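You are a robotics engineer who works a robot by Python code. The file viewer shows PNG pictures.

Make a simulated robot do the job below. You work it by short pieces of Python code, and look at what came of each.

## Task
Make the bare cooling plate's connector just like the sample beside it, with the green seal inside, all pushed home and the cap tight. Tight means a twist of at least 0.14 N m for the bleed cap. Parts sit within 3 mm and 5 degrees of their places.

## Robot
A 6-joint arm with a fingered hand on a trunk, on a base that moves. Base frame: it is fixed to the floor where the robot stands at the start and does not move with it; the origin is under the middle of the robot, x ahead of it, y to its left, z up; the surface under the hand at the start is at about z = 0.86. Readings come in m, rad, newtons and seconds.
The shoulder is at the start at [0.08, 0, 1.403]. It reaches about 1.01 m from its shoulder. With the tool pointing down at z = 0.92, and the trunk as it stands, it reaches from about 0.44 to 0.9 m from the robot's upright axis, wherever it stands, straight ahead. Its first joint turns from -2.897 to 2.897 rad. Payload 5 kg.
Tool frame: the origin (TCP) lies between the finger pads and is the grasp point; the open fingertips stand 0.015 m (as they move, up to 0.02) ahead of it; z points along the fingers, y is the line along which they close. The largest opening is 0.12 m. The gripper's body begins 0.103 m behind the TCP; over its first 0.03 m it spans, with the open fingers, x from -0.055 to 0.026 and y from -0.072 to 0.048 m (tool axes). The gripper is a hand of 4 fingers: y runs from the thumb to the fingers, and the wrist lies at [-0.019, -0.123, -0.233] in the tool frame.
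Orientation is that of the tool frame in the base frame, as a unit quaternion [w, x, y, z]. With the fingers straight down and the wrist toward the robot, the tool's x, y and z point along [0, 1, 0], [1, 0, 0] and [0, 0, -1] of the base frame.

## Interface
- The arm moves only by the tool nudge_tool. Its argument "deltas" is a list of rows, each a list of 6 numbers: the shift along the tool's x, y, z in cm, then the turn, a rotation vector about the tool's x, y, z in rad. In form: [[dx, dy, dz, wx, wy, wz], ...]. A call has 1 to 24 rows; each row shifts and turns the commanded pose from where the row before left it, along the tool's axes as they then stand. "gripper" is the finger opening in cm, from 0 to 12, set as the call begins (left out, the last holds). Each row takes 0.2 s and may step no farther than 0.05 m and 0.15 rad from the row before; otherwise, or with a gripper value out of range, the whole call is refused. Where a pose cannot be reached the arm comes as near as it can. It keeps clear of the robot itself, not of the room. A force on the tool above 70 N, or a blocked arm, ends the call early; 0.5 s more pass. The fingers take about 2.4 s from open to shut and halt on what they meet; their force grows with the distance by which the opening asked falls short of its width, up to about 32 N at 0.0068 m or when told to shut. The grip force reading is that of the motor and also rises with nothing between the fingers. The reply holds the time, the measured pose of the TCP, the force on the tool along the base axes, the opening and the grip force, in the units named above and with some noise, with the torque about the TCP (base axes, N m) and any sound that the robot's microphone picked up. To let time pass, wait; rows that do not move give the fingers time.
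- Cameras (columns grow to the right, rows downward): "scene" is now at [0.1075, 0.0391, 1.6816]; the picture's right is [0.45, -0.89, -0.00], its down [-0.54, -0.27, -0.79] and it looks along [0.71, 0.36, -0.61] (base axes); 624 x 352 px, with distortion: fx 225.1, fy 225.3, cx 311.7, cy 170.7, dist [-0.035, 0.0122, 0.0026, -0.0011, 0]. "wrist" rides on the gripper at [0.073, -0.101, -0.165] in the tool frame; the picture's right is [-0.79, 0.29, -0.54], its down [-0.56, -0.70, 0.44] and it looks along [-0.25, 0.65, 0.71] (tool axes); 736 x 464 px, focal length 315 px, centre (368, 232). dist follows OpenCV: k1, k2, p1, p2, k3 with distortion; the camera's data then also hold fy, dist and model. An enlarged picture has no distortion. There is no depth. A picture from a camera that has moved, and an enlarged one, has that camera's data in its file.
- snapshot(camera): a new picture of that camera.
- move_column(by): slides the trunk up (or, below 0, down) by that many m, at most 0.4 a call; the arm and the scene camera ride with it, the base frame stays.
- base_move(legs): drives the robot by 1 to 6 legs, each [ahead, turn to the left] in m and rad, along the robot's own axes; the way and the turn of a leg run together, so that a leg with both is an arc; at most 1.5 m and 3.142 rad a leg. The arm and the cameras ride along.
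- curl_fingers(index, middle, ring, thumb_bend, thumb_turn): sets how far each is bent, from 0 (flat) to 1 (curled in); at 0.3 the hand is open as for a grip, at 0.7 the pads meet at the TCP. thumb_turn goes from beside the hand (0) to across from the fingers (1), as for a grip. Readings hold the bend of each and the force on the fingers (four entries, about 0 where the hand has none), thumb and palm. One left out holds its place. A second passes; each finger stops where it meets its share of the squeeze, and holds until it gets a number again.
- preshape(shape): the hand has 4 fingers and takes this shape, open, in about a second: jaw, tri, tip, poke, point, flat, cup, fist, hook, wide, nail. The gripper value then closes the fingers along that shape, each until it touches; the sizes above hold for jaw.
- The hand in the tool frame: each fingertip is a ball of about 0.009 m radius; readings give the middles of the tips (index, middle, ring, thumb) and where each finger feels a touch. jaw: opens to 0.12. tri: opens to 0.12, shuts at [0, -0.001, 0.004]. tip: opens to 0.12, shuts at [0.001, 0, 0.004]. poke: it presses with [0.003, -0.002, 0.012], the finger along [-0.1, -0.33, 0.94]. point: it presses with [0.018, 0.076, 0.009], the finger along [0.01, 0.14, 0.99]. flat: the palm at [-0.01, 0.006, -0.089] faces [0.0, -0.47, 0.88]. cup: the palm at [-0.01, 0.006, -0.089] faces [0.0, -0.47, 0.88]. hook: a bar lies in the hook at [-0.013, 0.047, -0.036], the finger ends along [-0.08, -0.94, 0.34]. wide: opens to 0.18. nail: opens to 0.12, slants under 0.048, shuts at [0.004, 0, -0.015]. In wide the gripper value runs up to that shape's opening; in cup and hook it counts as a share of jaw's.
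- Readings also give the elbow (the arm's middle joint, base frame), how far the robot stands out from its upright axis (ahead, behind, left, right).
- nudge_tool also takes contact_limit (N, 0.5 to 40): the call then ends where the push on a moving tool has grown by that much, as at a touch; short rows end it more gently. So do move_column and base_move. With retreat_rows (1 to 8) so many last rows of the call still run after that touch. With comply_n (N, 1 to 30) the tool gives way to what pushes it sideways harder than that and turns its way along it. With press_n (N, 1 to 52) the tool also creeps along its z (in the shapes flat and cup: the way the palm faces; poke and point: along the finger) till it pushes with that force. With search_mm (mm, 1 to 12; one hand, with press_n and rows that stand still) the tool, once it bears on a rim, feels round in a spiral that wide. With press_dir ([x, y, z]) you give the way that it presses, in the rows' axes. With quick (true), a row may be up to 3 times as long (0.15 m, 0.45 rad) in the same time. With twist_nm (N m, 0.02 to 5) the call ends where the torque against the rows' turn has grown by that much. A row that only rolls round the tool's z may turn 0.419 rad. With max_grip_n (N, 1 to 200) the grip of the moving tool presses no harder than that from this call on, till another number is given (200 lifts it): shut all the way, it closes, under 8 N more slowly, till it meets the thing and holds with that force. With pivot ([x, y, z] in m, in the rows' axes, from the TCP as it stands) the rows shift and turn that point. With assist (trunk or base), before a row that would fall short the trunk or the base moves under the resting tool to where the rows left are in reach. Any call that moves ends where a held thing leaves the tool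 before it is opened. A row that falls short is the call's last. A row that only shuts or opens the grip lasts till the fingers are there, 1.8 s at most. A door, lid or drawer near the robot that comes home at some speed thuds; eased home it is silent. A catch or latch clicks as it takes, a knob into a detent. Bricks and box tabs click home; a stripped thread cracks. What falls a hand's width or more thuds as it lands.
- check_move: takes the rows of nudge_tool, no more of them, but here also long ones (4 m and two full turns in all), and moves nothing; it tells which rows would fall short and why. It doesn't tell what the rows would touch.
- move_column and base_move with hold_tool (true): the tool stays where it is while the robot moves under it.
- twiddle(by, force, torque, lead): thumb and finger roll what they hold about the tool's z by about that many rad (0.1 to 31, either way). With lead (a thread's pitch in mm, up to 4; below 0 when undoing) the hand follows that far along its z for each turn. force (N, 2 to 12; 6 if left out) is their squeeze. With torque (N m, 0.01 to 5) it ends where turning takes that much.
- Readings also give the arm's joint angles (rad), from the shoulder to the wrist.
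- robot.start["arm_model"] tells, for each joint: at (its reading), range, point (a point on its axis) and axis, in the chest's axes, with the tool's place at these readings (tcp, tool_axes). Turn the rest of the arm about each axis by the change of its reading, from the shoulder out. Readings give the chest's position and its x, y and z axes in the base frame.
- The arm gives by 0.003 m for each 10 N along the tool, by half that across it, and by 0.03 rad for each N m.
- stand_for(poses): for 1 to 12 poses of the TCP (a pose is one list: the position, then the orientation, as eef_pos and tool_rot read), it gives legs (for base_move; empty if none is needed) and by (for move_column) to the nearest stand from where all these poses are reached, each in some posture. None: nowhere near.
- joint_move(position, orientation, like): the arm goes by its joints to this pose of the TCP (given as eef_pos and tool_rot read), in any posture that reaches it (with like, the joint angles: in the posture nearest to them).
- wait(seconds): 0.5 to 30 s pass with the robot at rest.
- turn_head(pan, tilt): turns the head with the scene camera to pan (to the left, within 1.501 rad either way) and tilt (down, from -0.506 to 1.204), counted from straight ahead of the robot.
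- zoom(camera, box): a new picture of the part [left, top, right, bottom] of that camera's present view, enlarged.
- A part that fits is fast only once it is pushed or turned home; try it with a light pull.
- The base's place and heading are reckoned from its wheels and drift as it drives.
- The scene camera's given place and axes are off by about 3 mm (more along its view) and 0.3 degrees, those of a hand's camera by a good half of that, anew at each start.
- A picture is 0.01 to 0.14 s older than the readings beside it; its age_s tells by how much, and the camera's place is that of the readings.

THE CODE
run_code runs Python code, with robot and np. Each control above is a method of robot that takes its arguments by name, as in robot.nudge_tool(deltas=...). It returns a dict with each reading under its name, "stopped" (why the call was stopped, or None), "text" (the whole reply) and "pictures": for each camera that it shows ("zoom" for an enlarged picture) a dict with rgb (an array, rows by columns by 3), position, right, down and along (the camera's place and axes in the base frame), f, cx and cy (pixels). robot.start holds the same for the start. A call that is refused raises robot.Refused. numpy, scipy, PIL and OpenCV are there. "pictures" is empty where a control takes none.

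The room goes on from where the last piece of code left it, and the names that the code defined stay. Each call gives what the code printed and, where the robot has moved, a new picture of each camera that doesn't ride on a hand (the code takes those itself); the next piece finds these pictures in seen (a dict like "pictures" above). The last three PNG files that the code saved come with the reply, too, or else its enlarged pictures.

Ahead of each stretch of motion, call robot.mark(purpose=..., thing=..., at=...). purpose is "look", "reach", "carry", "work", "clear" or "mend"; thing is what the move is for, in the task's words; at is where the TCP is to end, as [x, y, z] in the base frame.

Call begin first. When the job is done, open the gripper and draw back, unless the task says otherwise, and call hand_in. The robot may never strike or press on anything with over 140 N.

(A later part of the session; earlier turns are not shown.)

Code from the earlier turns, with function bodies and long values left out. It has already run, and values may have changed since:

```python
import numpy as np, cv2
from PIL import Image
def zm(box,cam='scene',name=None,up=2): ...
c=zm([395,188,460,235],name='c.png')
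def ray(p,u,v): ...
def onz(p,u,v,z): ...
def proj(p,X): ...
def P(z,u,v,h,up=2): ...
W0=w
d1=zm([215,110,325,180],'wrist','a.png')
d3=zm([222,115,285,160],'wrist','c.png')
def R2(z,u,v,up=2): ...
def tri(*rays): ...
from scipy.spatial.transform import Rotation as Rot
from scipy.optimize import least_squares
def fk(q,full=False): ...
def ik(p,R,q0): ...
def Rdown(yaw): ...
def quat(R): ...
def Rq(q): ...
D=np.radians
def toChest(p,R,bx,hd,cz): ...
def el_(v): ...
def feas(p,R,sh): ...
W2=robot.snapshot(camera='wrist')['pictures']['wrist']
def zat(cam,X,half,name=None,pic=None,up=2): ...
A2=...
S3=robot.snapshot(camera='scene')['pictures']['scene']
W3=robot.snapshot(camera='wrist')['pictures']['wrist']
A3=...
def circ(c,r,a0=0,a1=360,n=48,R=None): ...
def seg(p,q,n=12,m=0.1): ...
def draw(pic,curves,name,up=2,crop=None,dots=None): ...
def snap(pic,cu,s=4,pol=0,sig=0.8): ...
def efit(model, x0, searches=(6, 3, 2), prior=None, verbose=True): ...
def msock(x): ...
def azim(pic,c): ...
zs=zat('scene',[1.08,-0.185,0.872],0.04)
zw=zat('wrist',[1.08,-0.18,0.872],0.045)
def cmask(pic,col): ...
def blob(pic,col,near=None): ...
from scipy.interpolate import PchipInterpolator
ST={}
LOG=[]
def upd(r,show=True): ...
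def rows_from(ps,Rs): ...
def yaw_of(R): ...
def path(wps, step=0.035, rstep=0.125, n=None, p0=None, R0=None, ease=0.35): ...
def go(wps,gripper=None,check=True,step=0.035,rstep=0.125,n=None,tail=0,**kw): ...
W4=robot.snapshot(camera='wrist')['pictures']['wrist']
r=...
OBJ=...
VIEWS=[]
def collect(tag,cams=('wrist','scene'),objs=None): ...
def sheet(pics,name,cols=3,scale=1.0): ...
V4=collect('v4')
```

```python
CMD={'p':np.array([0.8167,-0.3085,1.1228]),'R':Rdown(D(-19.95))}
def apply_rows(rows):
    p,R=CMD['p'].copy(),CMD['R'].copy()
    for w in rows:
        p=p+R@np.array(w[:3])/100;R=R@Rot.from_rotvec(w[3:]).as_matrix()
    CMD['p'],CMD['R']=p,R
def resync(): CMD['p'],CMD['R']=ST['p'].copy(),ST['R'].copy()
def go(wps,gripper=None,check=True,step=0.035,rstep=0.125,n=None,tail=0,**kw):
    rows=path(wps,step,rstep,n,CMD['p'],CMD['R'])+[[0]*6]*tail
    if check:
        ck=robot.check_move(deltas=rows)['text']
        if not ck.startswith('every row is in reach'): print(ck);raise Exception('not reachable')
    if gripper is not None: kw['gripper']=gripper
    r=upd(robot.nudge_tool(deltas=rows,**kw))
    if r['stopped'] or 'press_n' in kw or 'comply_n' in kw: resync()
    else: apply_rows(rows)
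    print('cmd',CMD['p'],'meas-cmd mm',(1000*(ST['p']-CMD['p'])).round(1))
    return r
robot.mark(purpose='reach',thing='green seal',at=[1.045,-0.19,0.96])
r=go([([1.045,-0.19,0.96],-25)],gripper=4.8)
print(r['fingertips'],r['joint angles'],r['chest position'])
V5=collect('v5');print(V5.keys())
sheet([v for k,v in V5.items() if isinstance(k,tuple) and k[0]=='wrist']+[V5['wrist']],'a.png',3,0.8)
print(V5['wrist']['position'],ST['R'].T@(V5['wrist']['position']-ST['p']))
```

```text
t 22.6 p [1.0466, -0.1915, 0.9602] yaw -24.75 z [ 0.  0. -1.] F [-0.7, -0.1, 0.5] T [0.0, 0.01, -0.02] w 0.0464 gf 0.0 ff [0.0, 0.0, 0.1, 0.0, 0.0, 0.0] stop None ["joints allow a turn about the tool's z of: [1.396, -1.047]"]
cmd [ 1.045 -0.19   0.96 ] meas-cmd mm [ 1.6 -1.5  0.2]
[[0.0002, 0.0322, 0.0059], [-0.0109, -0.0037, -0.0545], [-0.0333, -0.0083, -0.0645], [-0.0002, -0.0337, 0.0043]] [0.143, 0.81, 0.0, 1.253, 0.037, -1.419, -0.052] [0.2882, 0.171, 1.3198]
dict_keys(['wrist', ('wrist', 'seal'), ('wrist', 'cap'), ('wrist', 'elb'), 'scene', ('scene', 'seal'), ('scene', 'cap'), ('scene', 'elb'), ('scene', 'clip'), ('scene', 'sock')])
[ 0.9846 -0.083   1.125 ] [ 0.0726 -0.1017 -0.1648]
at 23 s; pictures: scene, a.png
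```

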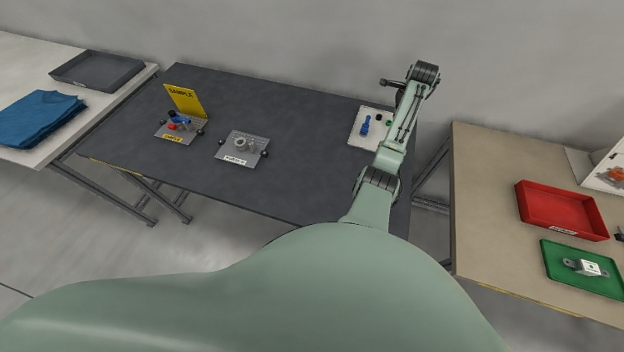

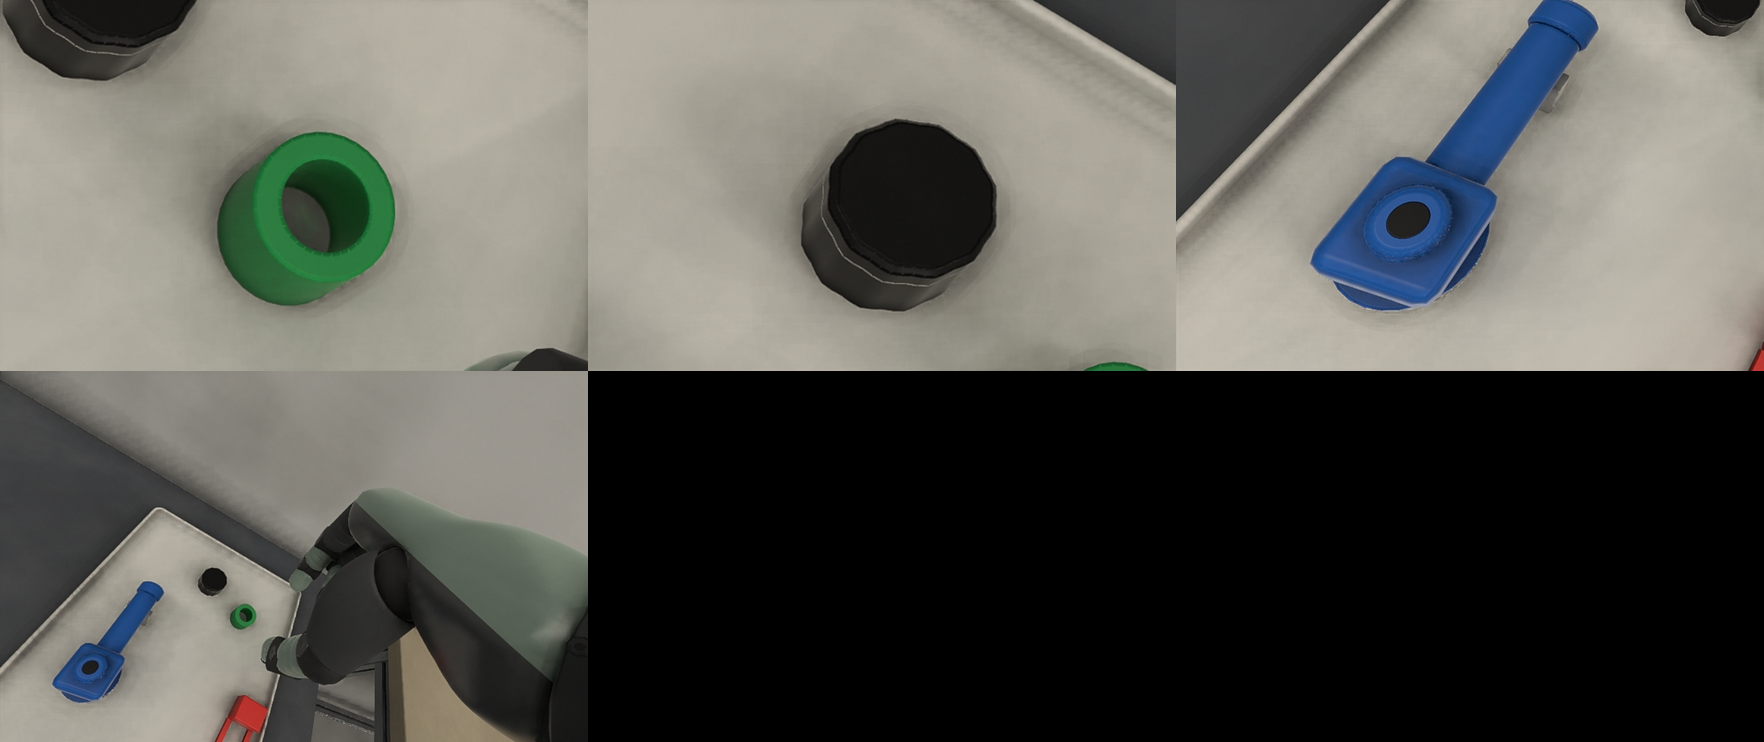

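```python
def fit_seal(pic,z0=0.863,free=False,show=None):
    cen,st=blob(pic,'g');c0=onz(pic,*cen,z0+0.008);az=azim(pic,c0)
    def ms(x):
        c=np.array(x[:3]);ro,ri,h=(x[3:6] if free else (0.012,0.0075,0.016))
        return [(pic,circ(c,ro,az+95,az+265,24)),(pic,circ(c,ri)),(pic,circ(c-[0,0,h],ro,az-80,az+80,24))]
    x0=[c0[0],c0[1],z0+0.016]+([0.012,0.0075,0.016] if free else [])
    x=efit(ms,x0,(7,3,2),prior=(lambda x:[(x[2]-z0-0.016)*1e5]) if free else None,verbose=False)
    if show: draw(pic,[m[1] for m in ms(x)],show)
    return x
def fit_hole(pic,X):
    u,v=proj(pic,X)[0];rgb=pic['rgb'].astype(int)
    m=((rgb[...,2]<55)&(rgb[...,0]<55)&(rgb[...,2]-rgb[...,0]<12)).astype(np.uint8)
    n,lab,st,cen=cv2.connectedComponentsWithStats(m)
    sc=pic['f']/((np.array(X)-pic['position'])@pic['along']);A=np.pi*(0.004*sc)**2
    cand=[i for i in range(1,n) if 0.35*A<st[i,4]<2.5*A];i=min(cand,key=lambda i:np.hypot(cen[i][0]-u,cen[i][1]-v))
    c0=onz(pic,*cen[i],X[2])
    x=efit(lambda x:[(pic,circ([x[0],x[1],X[2]],x[2]))],[c0[0],c0[1],0.004],(3,2),verbose=False)
    return np.array([x[0],x[1],X[2]]),x[2]
def gon(c,Rr,a,k=12):
    t=a+np.arange(k)*2*np.pi/k;return np.array(c)+np.stack([Rr*np.cos(t),Rr*np.sin(t),0*t],1)
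def hull_segs(pic,V,n=5):
    uv=proj(pic,V).astype(np.float32);h=cv2.convexHull(uv,returnPoints=False)[:,0]
    return [(h[i],h[(i+1)%len(h)]) for i in range(len(h))]
def fit_cap(pic,X,show=None):
    u,v=proj(pic,X)[0]
    m=(pic['rgb'].max(2)<75).astype(np.uint8);m=cv2.morphologyEx(m,cv2.MORPH_CLOSE,np.ones((5,5),np.uint8))
    n,lab,st,cen=cv2.connectedComponentsWithStats(m);i=min([i for i in range(1,n) if st[i,4]>500],key=lambda i:np.hypot(cen[i][0]-u,cen[i][1]-v))
    c0=onz(pic,*cen[i],X[2]);best=None
    cnt=max(cv2.findContours((lab==i).astype(np.uint8),cv2.RETR_EXTERNAL,cv2.CHAIN_APPROX_NONE)[0],key=len)[:,0].astype(float)
    th=np.radians(np.arange(0,360,4));U=np.stack([np.cos(th),np.sin(th)]);sup=(cnt@U).max(0)+0.3
    VV=lambda x:np.r_[gon([x[0],x[1],X[2]+x[3]/2],x[2],x[4]),gon([x[0],x[1],X[2]-x[3]/2],x[2],x[4])]
    for a0 in (0,0.17,0.35):
        s=least_squares(lambda x:(proj(pic,VV(x))@U).max(0)-sup,[c0[0],c0[1],0.0137,0.016,a0],x_scale='jac',loss='soft_l1')
        if best is None or s.cost<best.cost: best=s
    x=best.x;hs=hull_segs(pic,VV(x))
    mm=lambda x:[(pic,seg(VV(x)[i],VV(x)[j],6,0.2)) for i,j in hs]
    x=efit(mm,x,(3,2),verbose=False)
    if show: draw(pic,[m[1] for m in mm(x)],show)
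    return x
PO=[] # point observations: (name,cam,tag,pic,uv)
def addobs(name,cam,tag,pic,X): PO.append((name,cam,tag,{k:v for k,v in pic.items() if k in('position','right','down','along','f','cx','cy')},proj(pic,X)[0]))
sets={'s0':{('scene','seal'):c,('scene','cap'):c,('scene','elb'):c,('wrist','seal'):d1,('wrist','cap'):d1,('wrist','elb'):d3},
's2':{(cam,o):A2['c' if cam=='scene' else 'w'] for cam in('scene','wrist') for o in('seal','cap','elb')},
'v3':{('scene','seal'):zs,('scene','cap'):zs,('scene','elb'):A3['c'],('wrist','seal'):zw,('wrist','cap'):zw,('wrist','elb'):A3['w']},
'v4':V4,'v5':{k:v for k,v in V5.items() if k[0]=='wrist'}}
for tag,Vw in sets.items():
    for cam in ('scene','wrist'):
        if (cam,'seal') not in Vw: continue
        x=fit_seal(Vw[cam,'seal']);addobs('seal',cam,tag,Vw[cam,'seal'],x[:3])
        h,rr=fit_hole(Vw[cam,'elb'],[1.012,-0.064,0.92]);addobs('hole',cam,tag,Vw[cam,'elb'],h)
        k=fit_cap(Vw[cam,'cap'],[1.103,-0.146,0.871],'b.png');addobs('cap',cam,tag,Vw[cam,'cap'],[k[0],k[1],0.871])
        print(tag,cam,x,h,round(rr,5),k)
```

```text
s0 scene [ 1.0674 -0.1731  0.8809] [ 1.0139 -0.0216  0.92  ] 0.0026 [ 1.1045 -0.137   0.0137  0.0162  0.3243]
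s0 wrist [ 1.0628 -0.1792  0.8777] [ 1.0098 -0.0609  0.92  ] 0.004 [ 1.096  -0.1429  0.0137  0.0159  0.3355]
s2 scene [ 1.0736 -0.1814  0.8807] [ 1.0181 -0.1492  0.92  ] 0.00599 [ 1.1104 -0.1457  0.0137  0.0161  0.3313]
s2 wrist [ 1.0673 -0.1855  0.8739] [ 1.0111 -0.0676  0.92  ] 0.00388 [ 1.0978 -0.1493  0.0136  0.0155  0.3224]
v3 scene [ 1.0714 -0.1822  0.8821] [ 1.0226 -0.0678  0.92  ] 0.00391 [ 1.1093 -0.1471  0.0137  0.0162 -0.1981]
v3 wrist [ 1.0656 -0.1865  0.8764] [ 1.0113 -0.0683  0.92  ] 0.00389 [ 1.0987 -0.1506  0.0137  0.0158  0.3354]
v4 scene [ 1.0713 -0.1823  0.8826] [ 1.0239 -0.0688  0.92  ] 0.00402 [ 1.11   -0.1476  0.0138  0.0162  0.3335]
v4 wrist [ 1.0648 -0.1869  0.8763] [ 1.0105 -0.0686  0.92  ] 0.00397 [ 1.0973 -0.1512  0.0137  0.0158  0.3378]
v5 wrist [ 1.0644 -0.188   0.8781] [ 1.0086 -0.0705  0.92  ] 0.00406 [ 1.0988 -0.1515  0.0137  0.0158  0.3236]
at 23 s; pictures: b.png
```

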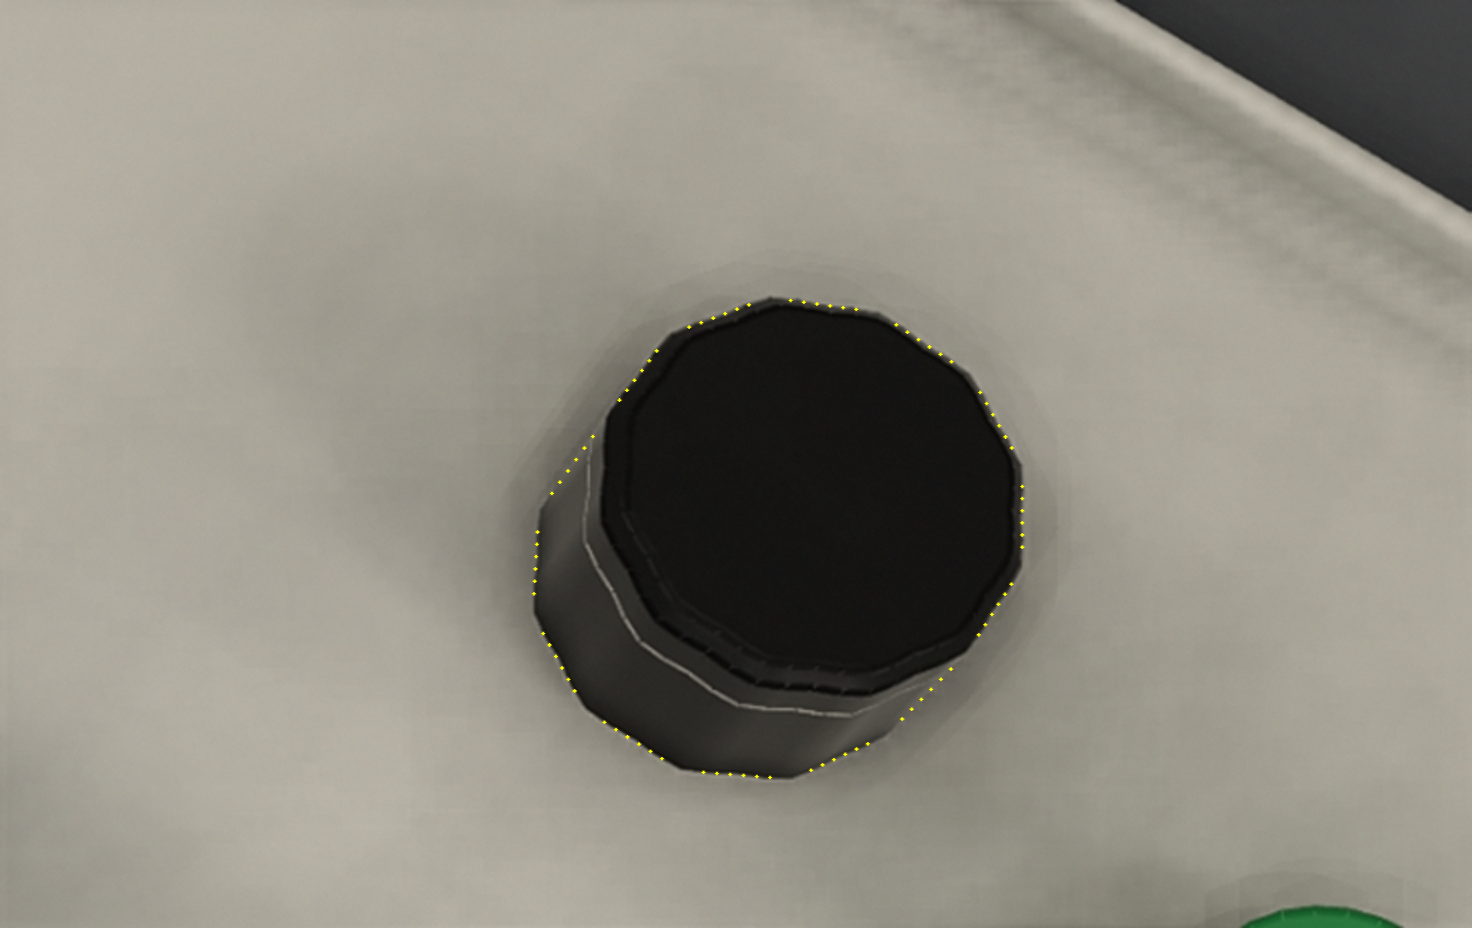

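```python
def corr(pic,dl):
    Rc=np.stack([pic['right'],pic['down'],pic['along']],1)
    R2_=Rc@Rot.from_rotvec(dl[3:6]).as_matrix();q=dict(pic)
    q.update(position=pic['position']+Rc@dl[:3],right=R2_[:,0],down=R2_[:,1],along=R2_[:,2]);return q
CAL={'wrist':np.zeros(6),'scene':np.zeros(6)};PTS={}
def bundle(init,skip=('s0','s2'),verbose=True):
    obs=[o for o in PO if o[2] not in skip and o[0] in init]
    names=sorted(init);views=sorted({(o[1],o[2]) for o in obs})
    def un(x):
        return {'wrist':x[:6],'scene':x[6:12]},{n:x[12+3*i:15+3*i] for i,n in enumerate(names)},{v:x[12+3*len(names)+6*i:18+3*len(names)+6*i] for i,v in enumerate(views)}
    def f(x,det=False):
        cal,pt,vd=un(x);res=[];dd=[]
        for n,cam,tag,pic,uv in obs:
            q=corr(pic,cal[cam]+vd[cam,tag]);dist=(pt[n]-q['position'])@q['along']
            e=(proj(q,pt[n])[0]-uv)/q['f']*dist;res+=list(e/(0.0001+0.0002*dist));dd.append((n,cam,tag,(1000*e).round(2)))
        if det: return dd
        res+=list(cal['wrist']/([0.0012]*3+[0.002]*3))+list(cal['scene']/([0.0025,0.0025,0.004]+[0.004]*3))
        for v in views: res+=list(vd[v]/([0.0005]*3+[0.001]*3))
        return np.array(res)
    x0=np.r_[CAL['wrist'],CAL['scene'],np.concatenate([init[n] for n in names]),np.zeros(6*len(views))]
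    s=least_squares(f,x0,x_scale=0.001);cal,pt,vd=un(s.x)
    sd=np.sqrt(np.diag(np.linalg.inv(s.jac.T@s.jac)))
    CAL.update(cal);PTS.update(pt)
    if verbose:
        print('cost',2*s.cost,'wrist',(1000*cal['wrist']).round(1),'scene',(1000*cal['scene']).round(1))
        for i,n in enumerate(names): print(n,pt[n],(1000*sd[12+3*i:15+3*i]).round(1))
        if verbose>1:
            for d in f(s.x,True): print(d)
            for v in views: print(v,(1000*vd[v]).round(1))
    return vd
vd=bundle({'seal':[1.064,-0.188,0.878],'hole':[1.01,-0.07,0.92],'cap':[1.099,-0.151,0.871]},verbose=2)
```

```text
cost 8.623940590207216 wrist [-0.1 -0.6 -0.3 -0.3  0.6  1.2] scene [ 1.8  2.6  1.6 -4.3  3.8  0.2]
cap [ 1.0992 -0.151   0.8712] [1.5 1.3 1.6]
hole [ 1.0084 -0.0703  0.9258] [1.3 1.3 1.5]
seal [ 1.0642 -0.187   0.8795] [1.4 1.3 1.6]
('seal', 'scene', 'v3', array([-0.16, -0.03]))
('hole', 'scene', 'v3', array([0.18, 0.05]))
('cap', 'scene', 'v3', array([-0.01, -0.02]))
('seal', 'wrist', 'v3', array([ 0.05, -0.04]))
('hole', 'wrist', 'v3', array([-0.02,  0.05]))
('cap', 'wrist', 'v3', array([-0.01,  0.01]))
('seal', 'scene', 'v4', array([-0.  , -0.05]))
('hole', 'scene', 'v4', array([-0.1 ,  0.08]))
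('cap', 'scene', 'v4', array([ 0.12, -0.01]))
('seal', 'wrist', 'v4', array([0.02, 0.02]))
('hole', 'wrist', 'v4', array([ 0.01, -0.08]))
('cap', 'wrist', 'v4', array([-0.03,  0.03]))
('seal', 'wrist', 'v5', array([-0.01,  0.05]))
('hole', 'wrist', 'v5', array([ 0.  , -0.01]))
('cap', 'wrist', 'v5', array([-0.01, -0.03]))
('scene', 'v3') [ 0.1  0.   0.  -0.   0.1 -0.1]
('scene', 'v4') [-0.   0.1 -0.  -0.3  0.2  0.1]
('wrist', 'v3') [ 0.1  0.2  0.  -0.3  0.3 -0.4]
('wrist', 'v4') [ 0.1 -0.4 -0.   0.4  0.1  0.6]
('wrist', 'v5') [-0.2  0.  -0.1 -0.1 -0.3  0.1]
at 23 s; pictures: none, as the robot has not moved
```

```python
def camR(p): 
    U,_,Vt=np.linalg.svd(np.stack([p['right'],p['down'],p['along']],1));return U@Vt
RCT=Rot.from_matrix([Rdown(0).T@camR(W0),Rdown(D(-19.95)).T@camR(W3),Rdown(D(-19.95)).T@camR(V4['wrist']),Rq(LOG[-1]['tool_rot']).T@camR(V5['wrist'])]).mean().as_matrix()
TCT=np.array([0.0725,-0.1018,-0.1650])
def tool_from_cam(p):
    R=camR(p)@RCT.T;return p['position']-R@TCT,R
def sync(show=True):
    p=robot.snapshot(camera='wrist')['pictures']['wrist'];tp,tR=tool_from_cam(p)
    if show: print('camtool',tp,'yaw %.2f'%yaw_of(tR),'z',tR[:,2],'eef-camtool mm',(1000*(ST['p']-tp)).round(1),'cmd-camtool',(1000*(CMD['p']-tp)).round(1))
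    return tp,tR
tp,tR=sync()
CMD['p']=(tp+ST['p'])/2;CMD['R']=Rdown(D((yaw_of(tR)+yaw_of(ST['R']))/2))
g=PTS['seal']+Rdown(D(-25))@[0,0.0007,0];g[2]=0.881
robot.mark(purpose='reach',thing='green seal',at=list(g))
r=go([(g+[0,0,0.03],-25),(g,-25)],gripper=3.8,step=0.018)
print(r['fingertips']);sync()
V6=collect('v6',cams=('wrist',))
sheet([v for k,v in V6.items() if isinstance(k,tuple) and k[0]=='wrist']+[V6['wrist']],'a.png',2,1.0)
```

```text
camtool [ 1.0465 -0.1914  0.9599] yaw -24.73 z [-0.0015  0.0004 -1.    ] eef-camtool mm [ 0.1 -0.1  0.3] cmd-camtool [-1.5  1.4  0.1]
t 24.2 p [1.0656, -0.1864, 0.8809] yaw -25.32 z [ 0.001  0.003 -1.   ] F [0.2, 0.0, 1.1] T [0.02, 0.05, 0.01] w 0.0395 gf 0.0 ff [0.1, 0.0, 0.0, 0.0, 0.1, 0.0] stop None ["joints allow a turn about the tool's z of: [1.047, -0.873]"]
cmd [ 1.0648 -0.1873  0.881 ] meas-cmd mm [ 0.8  0.9 -0.1]
[[0.001, 0.0282, 0.0052], [-0.0109, -0.0037, -0.0545], [-0.0338, -0.0086, -0.0649], [0.0002, -0.028, 0.0025]]
camtool [ 1.0655 -0.1868  0.881 ] yaw -25.21 z [-0.0003  0.0005 -1.    ] eef-camtool mm [ 0.1  0.4 -0.1] cmd-camtool [-0.6 -0.5 -0. ]
at 24 s; pictures: scene, a.png
```

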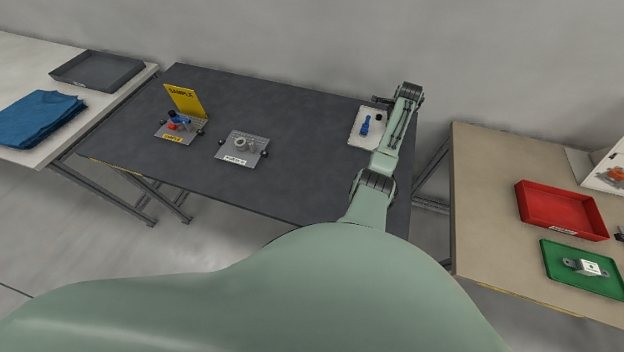

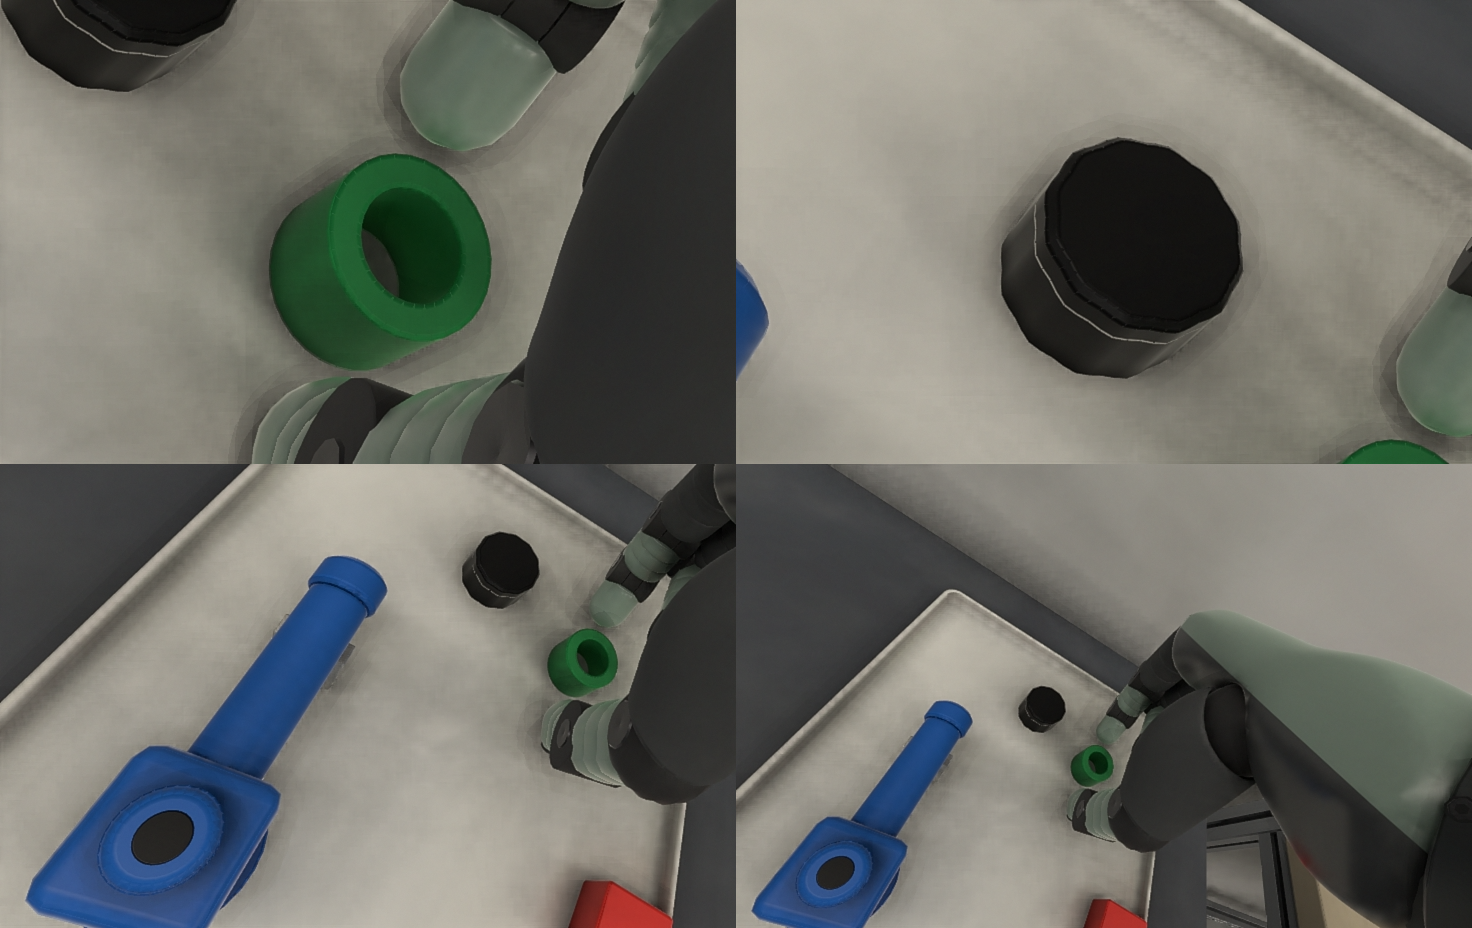

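```python
x=fit_seal(V6['wrist','seal'],show='a.png');addobs('seal','wrist','v6',V6['wrist','seal'],x[:3])
h,rr=fit_hole(V6['wrist','elb'],PTS['hole']);addobs('hole','wrist','v6',V6['wrist','elb'],h)
k=fit_cap(V6['wrist','cap'],PTS['cap']);addobs('cap','wrist','v6',V6['wrist','cap'],[k[0],k[1],PTS['cap'][2]])
print(x,h,rr,k)
vd=bundle(dict(PTS))
tp,tR=tool_from_cam(V6['wrist'])
def intool(pic):
    # picture re-expressed in the tool frame (fixed mount + calibration)
    q=dict(pic);q.update(position=TCT.copy(),right=RCT[:,0],down=RCT[:,1],along=RCT[:,2]);return corr(q,CAL['wrist'])
print('seal top in tool',tR.T@(PTS['seal']-tp), tR.T@(x-tp))
q=intool(V6['wrist','seal'])
def ball(pic,c,r,a0=0,a1=360,n=36):
    d=np.array(c)-pic['position'];L=np.linalg.norm(d);d/=L
    e1=pic['right']-d*(pic['right']@d);e1/=np.linalg.norm(e1);e2=np.cross(d,e1)
    return circ(np.array(c)-d*r*r/L,r*np.sqrt(1-r*r/L/L),a0,a1,n,np.stack([e1,e2,d],1))
ft=np.array(ST['r']['fingertips'])
draw(q,[ball(q,ft[0],0.009),ball(q,ft[3],0.009)],'b.png')
```

```text
[ 1.0658 -0.1876  0.8783] [ 1.0093 -0.0702  0.9258] 0.003956139679642571 [ 1.1001 -0.1509  0.0137  0.0156 -0.2143]
cost 12.599670809411641 wrist [ 0.  -0.5 -0.3  0.7  0.6  2.1] scene [ 1.6  2.5  1.5 -3.7  3.8  0.1]
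cap [ 1.1002 -0.151   0.8713] [1.3 1.3 1.4]
hole [ 1.0092 -0.0701  0.9259] [1.2 1.2 1.3]
seal [ 1.0652 -0.1869  0.8795] [1.3 1.2 1.4]
seal top in tool [-0.0002 -0.0002  0.0015] [-0.0006  0.0006  0.0027]
at 24 s; pictures: a.png, b.png
```

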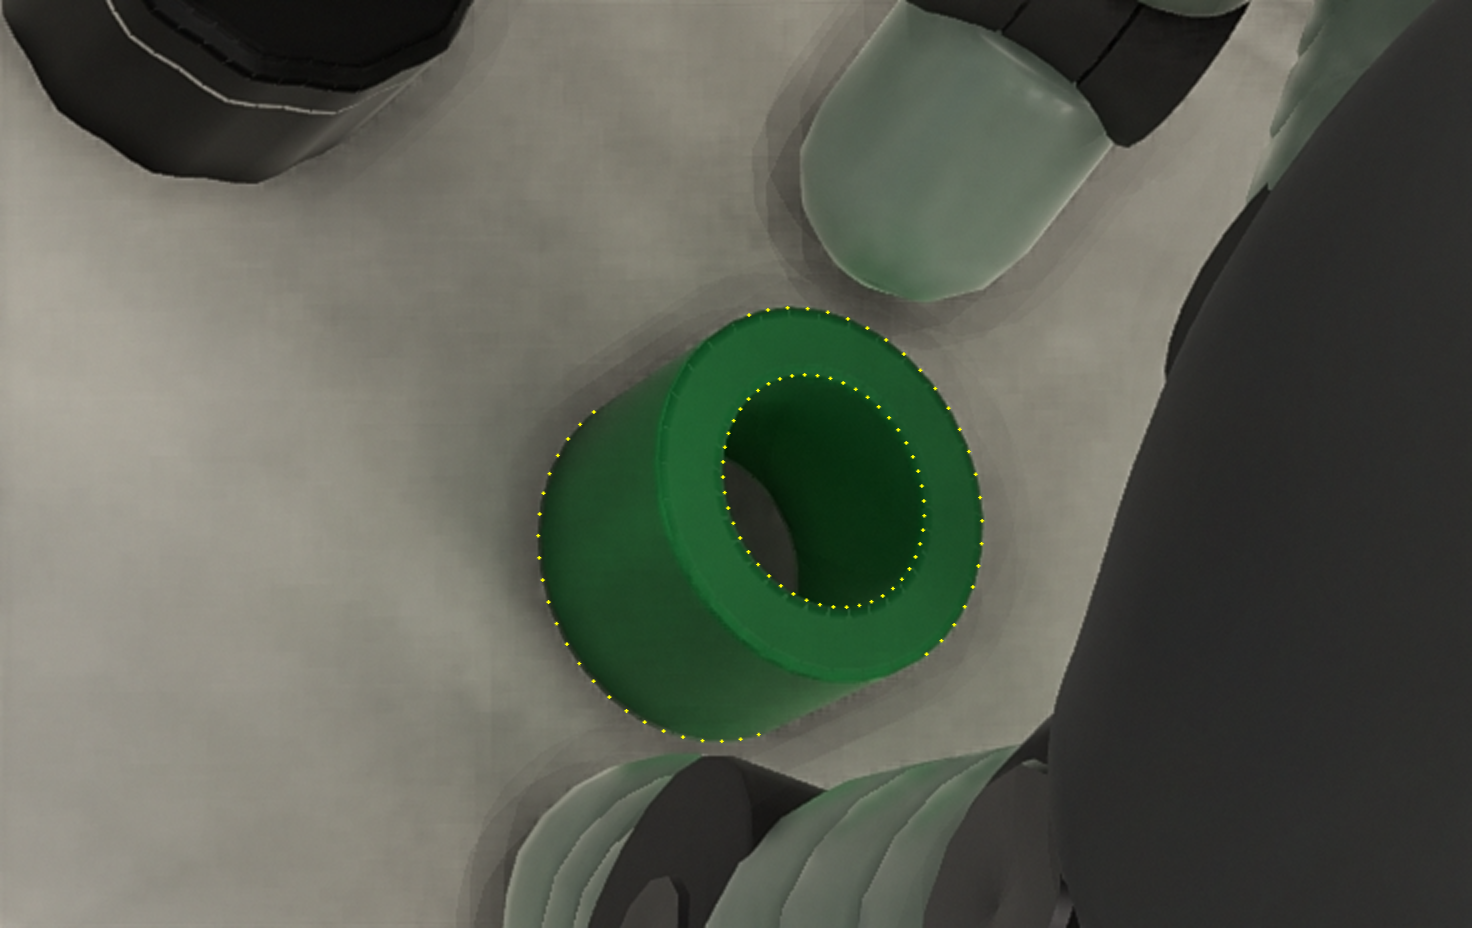

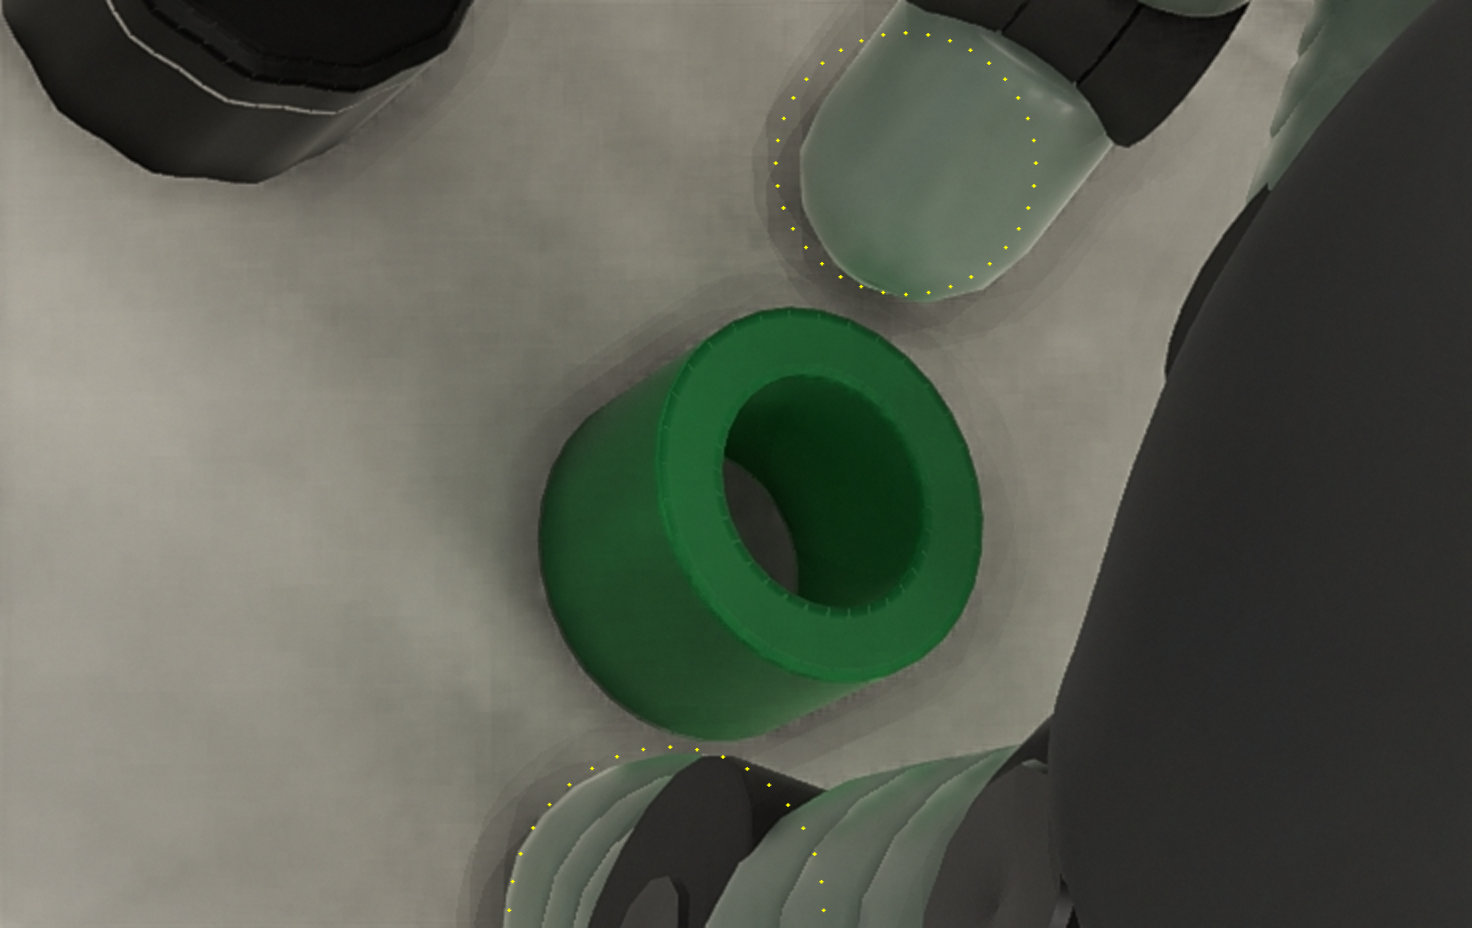

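```python
def nudge(rows,**kw):
    r=upd(robot.nudge_tool(deltas=[[float(v) for v in w] for w in rows],**kw))
    if r['stopped'] or 'press_n' in kw or 'comply_n' in kw: resync()
    else: apply_rows(rows)
    return r
robot.mark(purpose='reach',thing='green seal',at=[1.065,-0.187,0.880])
r=nudge([[0,0,0.1,0,0,0],[0]*6,[0]*6,[0]*6,[0]*6],gripper=0,max_grip_n=8)
print(r['text']);sync()
V7=collect('v7',cams=('wrist',),objs=['seal'])
sheet([V7['wrist','seal']],'a.png',1,2.0)
```

```text
t 25.7 p [1.0626, -0.1874, 0.8791] yaw -25.32 z [ 0.003  0.002 -1.   ] F [0.3, -0.6, 0.6] T [0.0, 0.0, -0.01] w 0.0208 gf 8.1 ff [5.4, 0.1, 0.1, 0.0, 4.4, 0.1] stop None ['mean force: [0.14, -0.02, 0.83]', 'touch: [[0.0019, 0.0131, 0.0057], -, -, [0.0015, -0.0124, 0.0033]]', "joints allow a turn about the tool's z of: [1.047, -0.873]"]
t: 25.7
eef_pos: [1.0626, -0.1874, 0.8791]
tool_rot: [0.0, 0.845, 0.535, 0.002]
ft_force: [0.3, -0.6, 0.6]
mean force: [0.14, -0.02, 0.83]
torque: [0.0, 0.0, -0.01]
grip_width: 0.0208
grip_force: 8.1
shape: tip
bend: [0.63, 0.94, 0.97, 0.63, 1.0]
finger forces: [5.4, 0.1, 0.1, 0.0, 4.4, 0.1]
fingertips: [[0.0019, 0.0189, 0.0052], [-0.0106, -0.0049, -0.0577], [-0.0332, -0.0082, -0.0673], [0.0002, -0.0205, 0.0034]]
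touch: [[0.0019, 0.0131, 0.0057], -, -, [0.0015, -0.0124, 0.0033]]
joint angles: [0.122, 0.782, 0.0, 1.063, 0.021, -1.197, -0.031]
elbow: [0.6432, 0.0007, 1.0567]
joints allow a turn about the tool's z of: [1.047, -0.873]
trunk travel left (down, up): [-0.6, 0.24]
robot x, y, heading: [0.287, 0.1737, -0.354]
stands out: [0.904, 0.296, 0.338, 0.338]
chest position: [0.2878, 0.171, 1.3198]
chest axes: [[0.9398, -0.3417, -0.0001], [0.3417, 0.9398, 0.0], [0.0001, 0.0, 1.0]]
head pan, tilt: [0.332, 0.998]
camtool [ 1.0638 -0.1866  0.8801] yaw -25.22 z [ 0.0019  0.0008 -1.    ] eef-camtool mm [-1.2 -0.8 -1. ] cmd-camtool [ 1.  -0.6 -0.1]
at 26 s; pictures: scene, a.png
```

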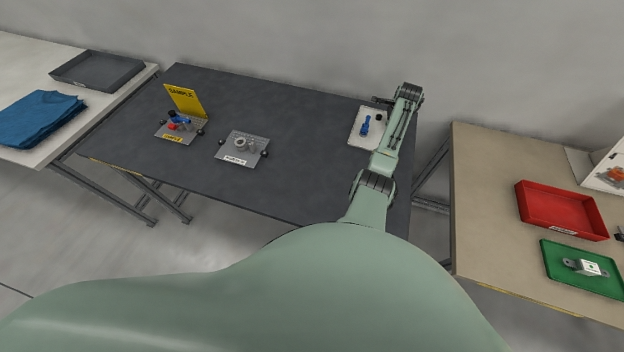

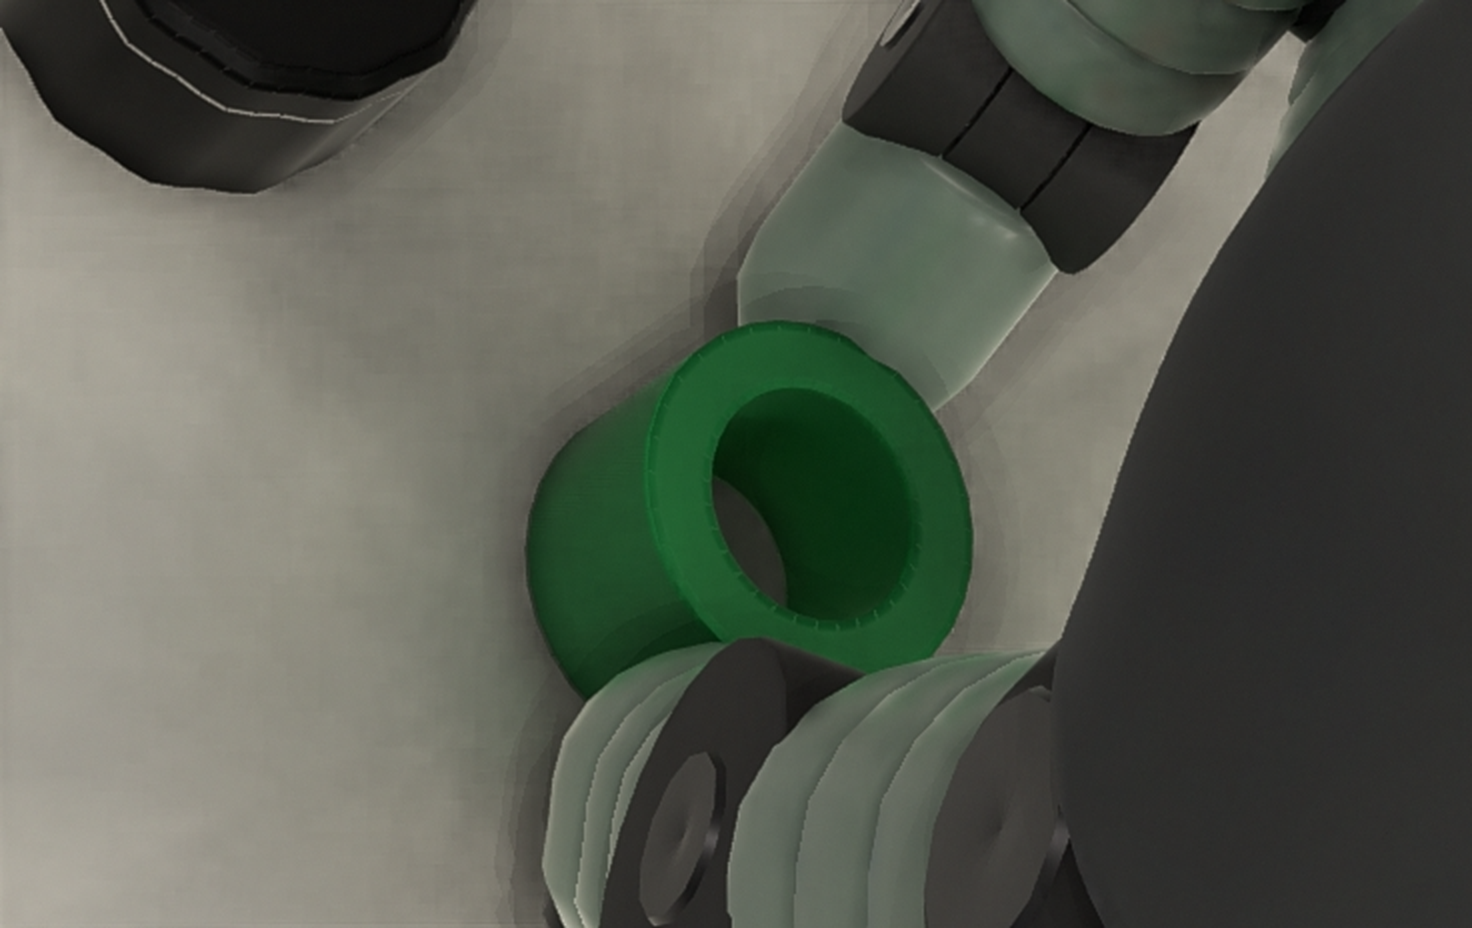

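```python
def fit_sock(pic,c0,free_z=False,show=None,parts='tcb',mask=None):
    az=azim(pic,c0)
    def ms(x):
        c=np.array([x[0],x[1],x[2] if free_z else c0[2]]);o=[]
        if 't' in parts: o+=[(pic,circ(c,0.022,n=72))]
        if 'c' in parts: o+=[(pic,circ(c,0.0142,az-60,az+60,20))]
        if 'b' in parts: o+=[(pic,circ(c-[0,0,0.0385],0.022,az-50,az+50,12))]
        return o
    x=efit(ms,list(c0[:3 if free_z else 2]),(8,4,2))
    if show: draw(pic,[m[1] for m in ms(x)],show)
    return np.r_[x,c0[2]][:3]
q=corr(V4['scene','sock'],CAL['scene'])
c0=onz(q,*proj(V4['scene','sock'],[0.9493,0.4245,0.9087])[0],0.9085)
s_=fit_sock(q,c0);print(s_)
addobs('sock','scene','v4',V4['scene','sock'],onz(V4['scene','sock'],*proj(q,s_)[0],0.9085))
OBJ['sock']=(list(s_-[0,0,0.008]),0.05)
Rh=Rdown(D(-19));hov=s_+Rh@[-0.035,-0.012,0];hov[2]=0.965
robot.mark(purpose='carry',thing='green seal',at=list(hov))
p=CMD['p']
r=go([(p+[-0.002,0.002,0.05],-25),([1.035,-0.12,0.985],-24),([0.965,0.25,0.99],-20),(hov,-19)],step=0.042)
sync()
V8=collect('v8',objs=['sock'])
tp,tR=tool_from_cam(V8['wrist'])
V8['held']=zat('wrist',tp+tR@[0,0,0.008],0.03)
sheet([V8['wrist','sock'],V8['held'],V8['wrist'],V8['scene','sock']],'a.png',2,1.0)
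```

```text
n 96 med 0.158 rms 0.413
[0.9423 0.4176 0.9085]
t 30.0 p [0.9209, 0.3916, 0.966] yaw -19.22 z [-0.004  0.002 -1.   ] F [-0.8, -0.3, -0.6] T [0.0, 0.01, 0.01] w 0.0214 gf 3.7 ff [3.0, 0.0, 0.0, 0.1, 2.8, 0.0] stop None ['touch: [[0.0022, 0.0117, 0.0051], -, -, [0.0017, -0.0117, 0.0036]]', "joints allow a turn about the tool's z of: [0.349, -2.094]"]
cmd [0.9195 0.3884 0.965 ] meas-cmd mm [1.4 3.2 1. ]
camtool [0.9217 0.3913 0.9653] yaw -19.34 z [-0.004   0.0026 -1.    ] eef-camtool mm [-0.8  0.3  0.7] cmd-camtool [-2.1 -2.9 -0.3]
at 30 s; pictures: scene, a.png
```

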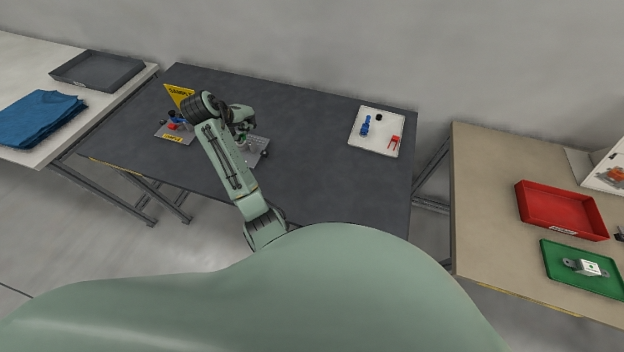

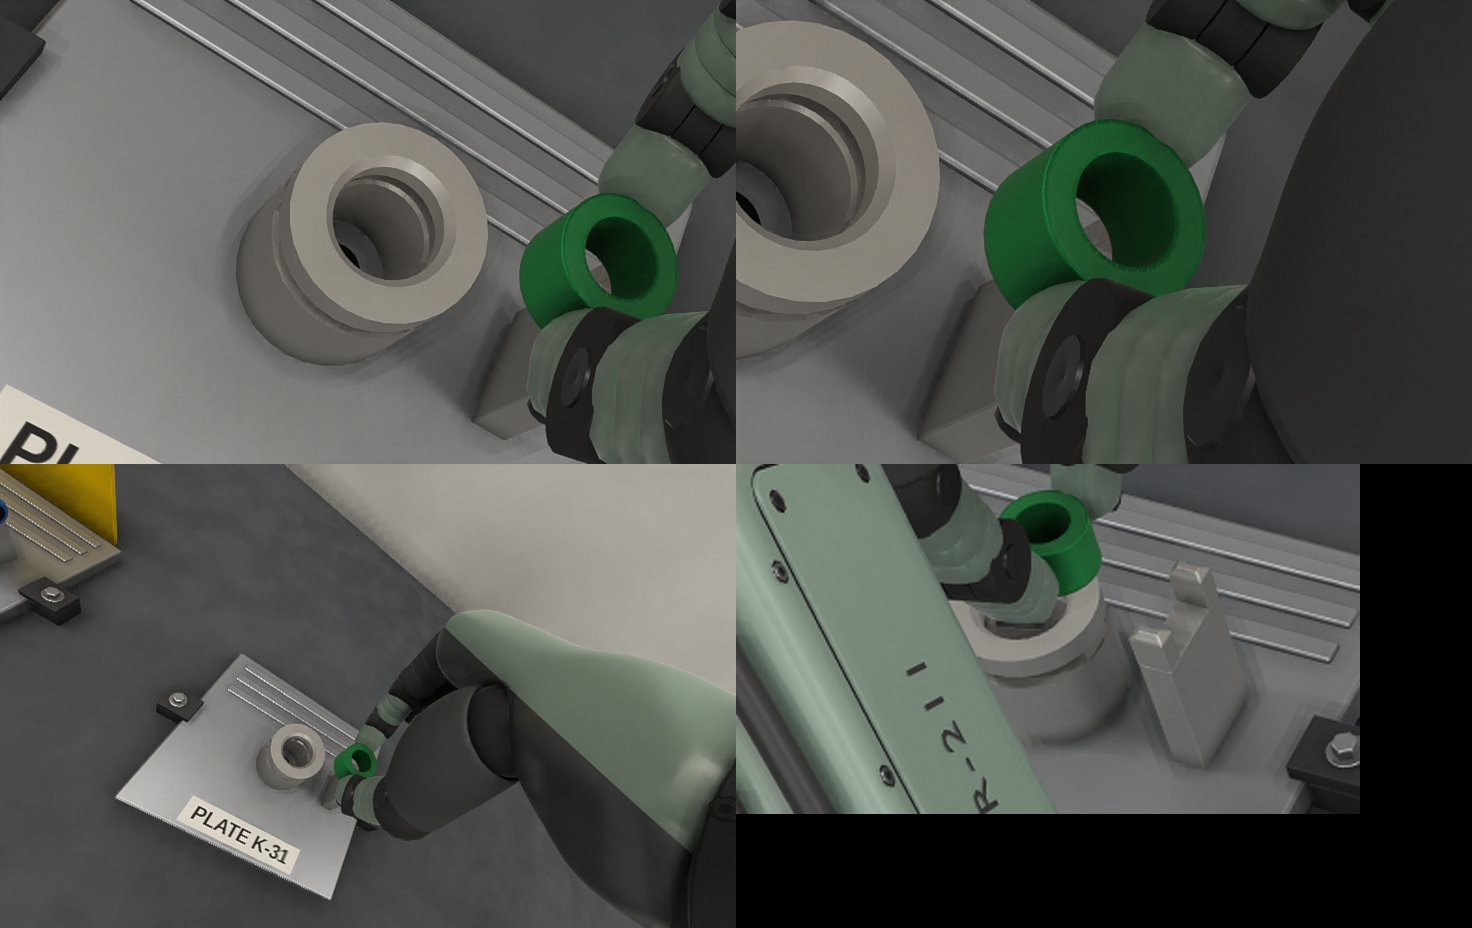

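```python
V8['sockz']=zat('wrist',s_-[0,0,0.012],0.034)
V8['plate']=zm([100,180,400,440],'wrist')
q=corr(V8['sockz'],CAL['wrist']);az=azim(q,s_);print(az)
def msock(x):
    c=np.array(x[:3]);rc,rb,ch,H=x[3:7]
    return [(q,circ(c,0.022,n=72)),(q,circ(c,rc,az-50,az+50,20)),(q,circ(c,rc,az+130,az+230,20)),(q,circ(c-[0,0,H],0.022,az-60,az+60,20)),(q,circ(c-[0,0,ch],rb,az+110,az+250,24))]
u=(736/2+ (388-368)*0.05/0.034, 232+(223-232)*0.05/0.034)
c0=onz(corr(V8['wrist','sock'],CAL['wrist']),388,223,0.9085);print(c0)
x=efit(msock,[*c0,0.0142,0.0124,0.002,0.0385],(8,4,2));print(x)
sock8=x[:3].copy()
draw(q,[m[1] for m in msock(x)],'a.png')
def fit_held_seal(pic,x0=(0,0,0.001,0,0),show=None):
    q=intool(pic)
    def ms(x):
        R=Rot.from_rotvec([x[3],x[4],0]).as_matrix();c=np.array(x[:3]);az=azim(q,c)
        return [(q,circ(c,0.012,az+115,az+265,30,R)),(q,circ(c,0.0075,az+90,az+270,24,R)),(q,circ(c,0.0079,az-60,az+60,12,R)),(q,circ(c+R@[0,0,0.016],0.012,az-5,az+85,18,R)),(q,circ(c+R@[0,0,0.016],0.0075,az+150,az+210,10,R))]
    x=efit(lambda x:[m for i,m in enumerate(ms(x)) if i!=2],x0,(10,5,3))
    if show: draw(q,[m[1] for m in ms(x)],show)
    return x
hs7=fit_held_seal(V7['wrist','seal']);print(hs7)
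hs8=fit_held_seal(V8['held'],show='b.png');print(hs8)
Image.fromarray(V8['plate']['rgb']).resize((1472,928),Image.LANCZOS).save('c.png')
```

```text
140.45623506053448
[0.9428 0.4163 0.9085]
n 141 med 0.167 rms 0.304
[0.9435 0.4156 0.9095 0.0145 0.016  0.0132 0.038 ]
n 76 med 0.195 rms 0.505
[ 0.0011  0.0007  0.0007 -0.0028 -0.0153]
n 80 med 0.149 rms 0.659
[ 0.0014  0.0011  0.0009  0.0176 -0.009 ]
at 30 s; pictures: a.png, b.png, c.png
```

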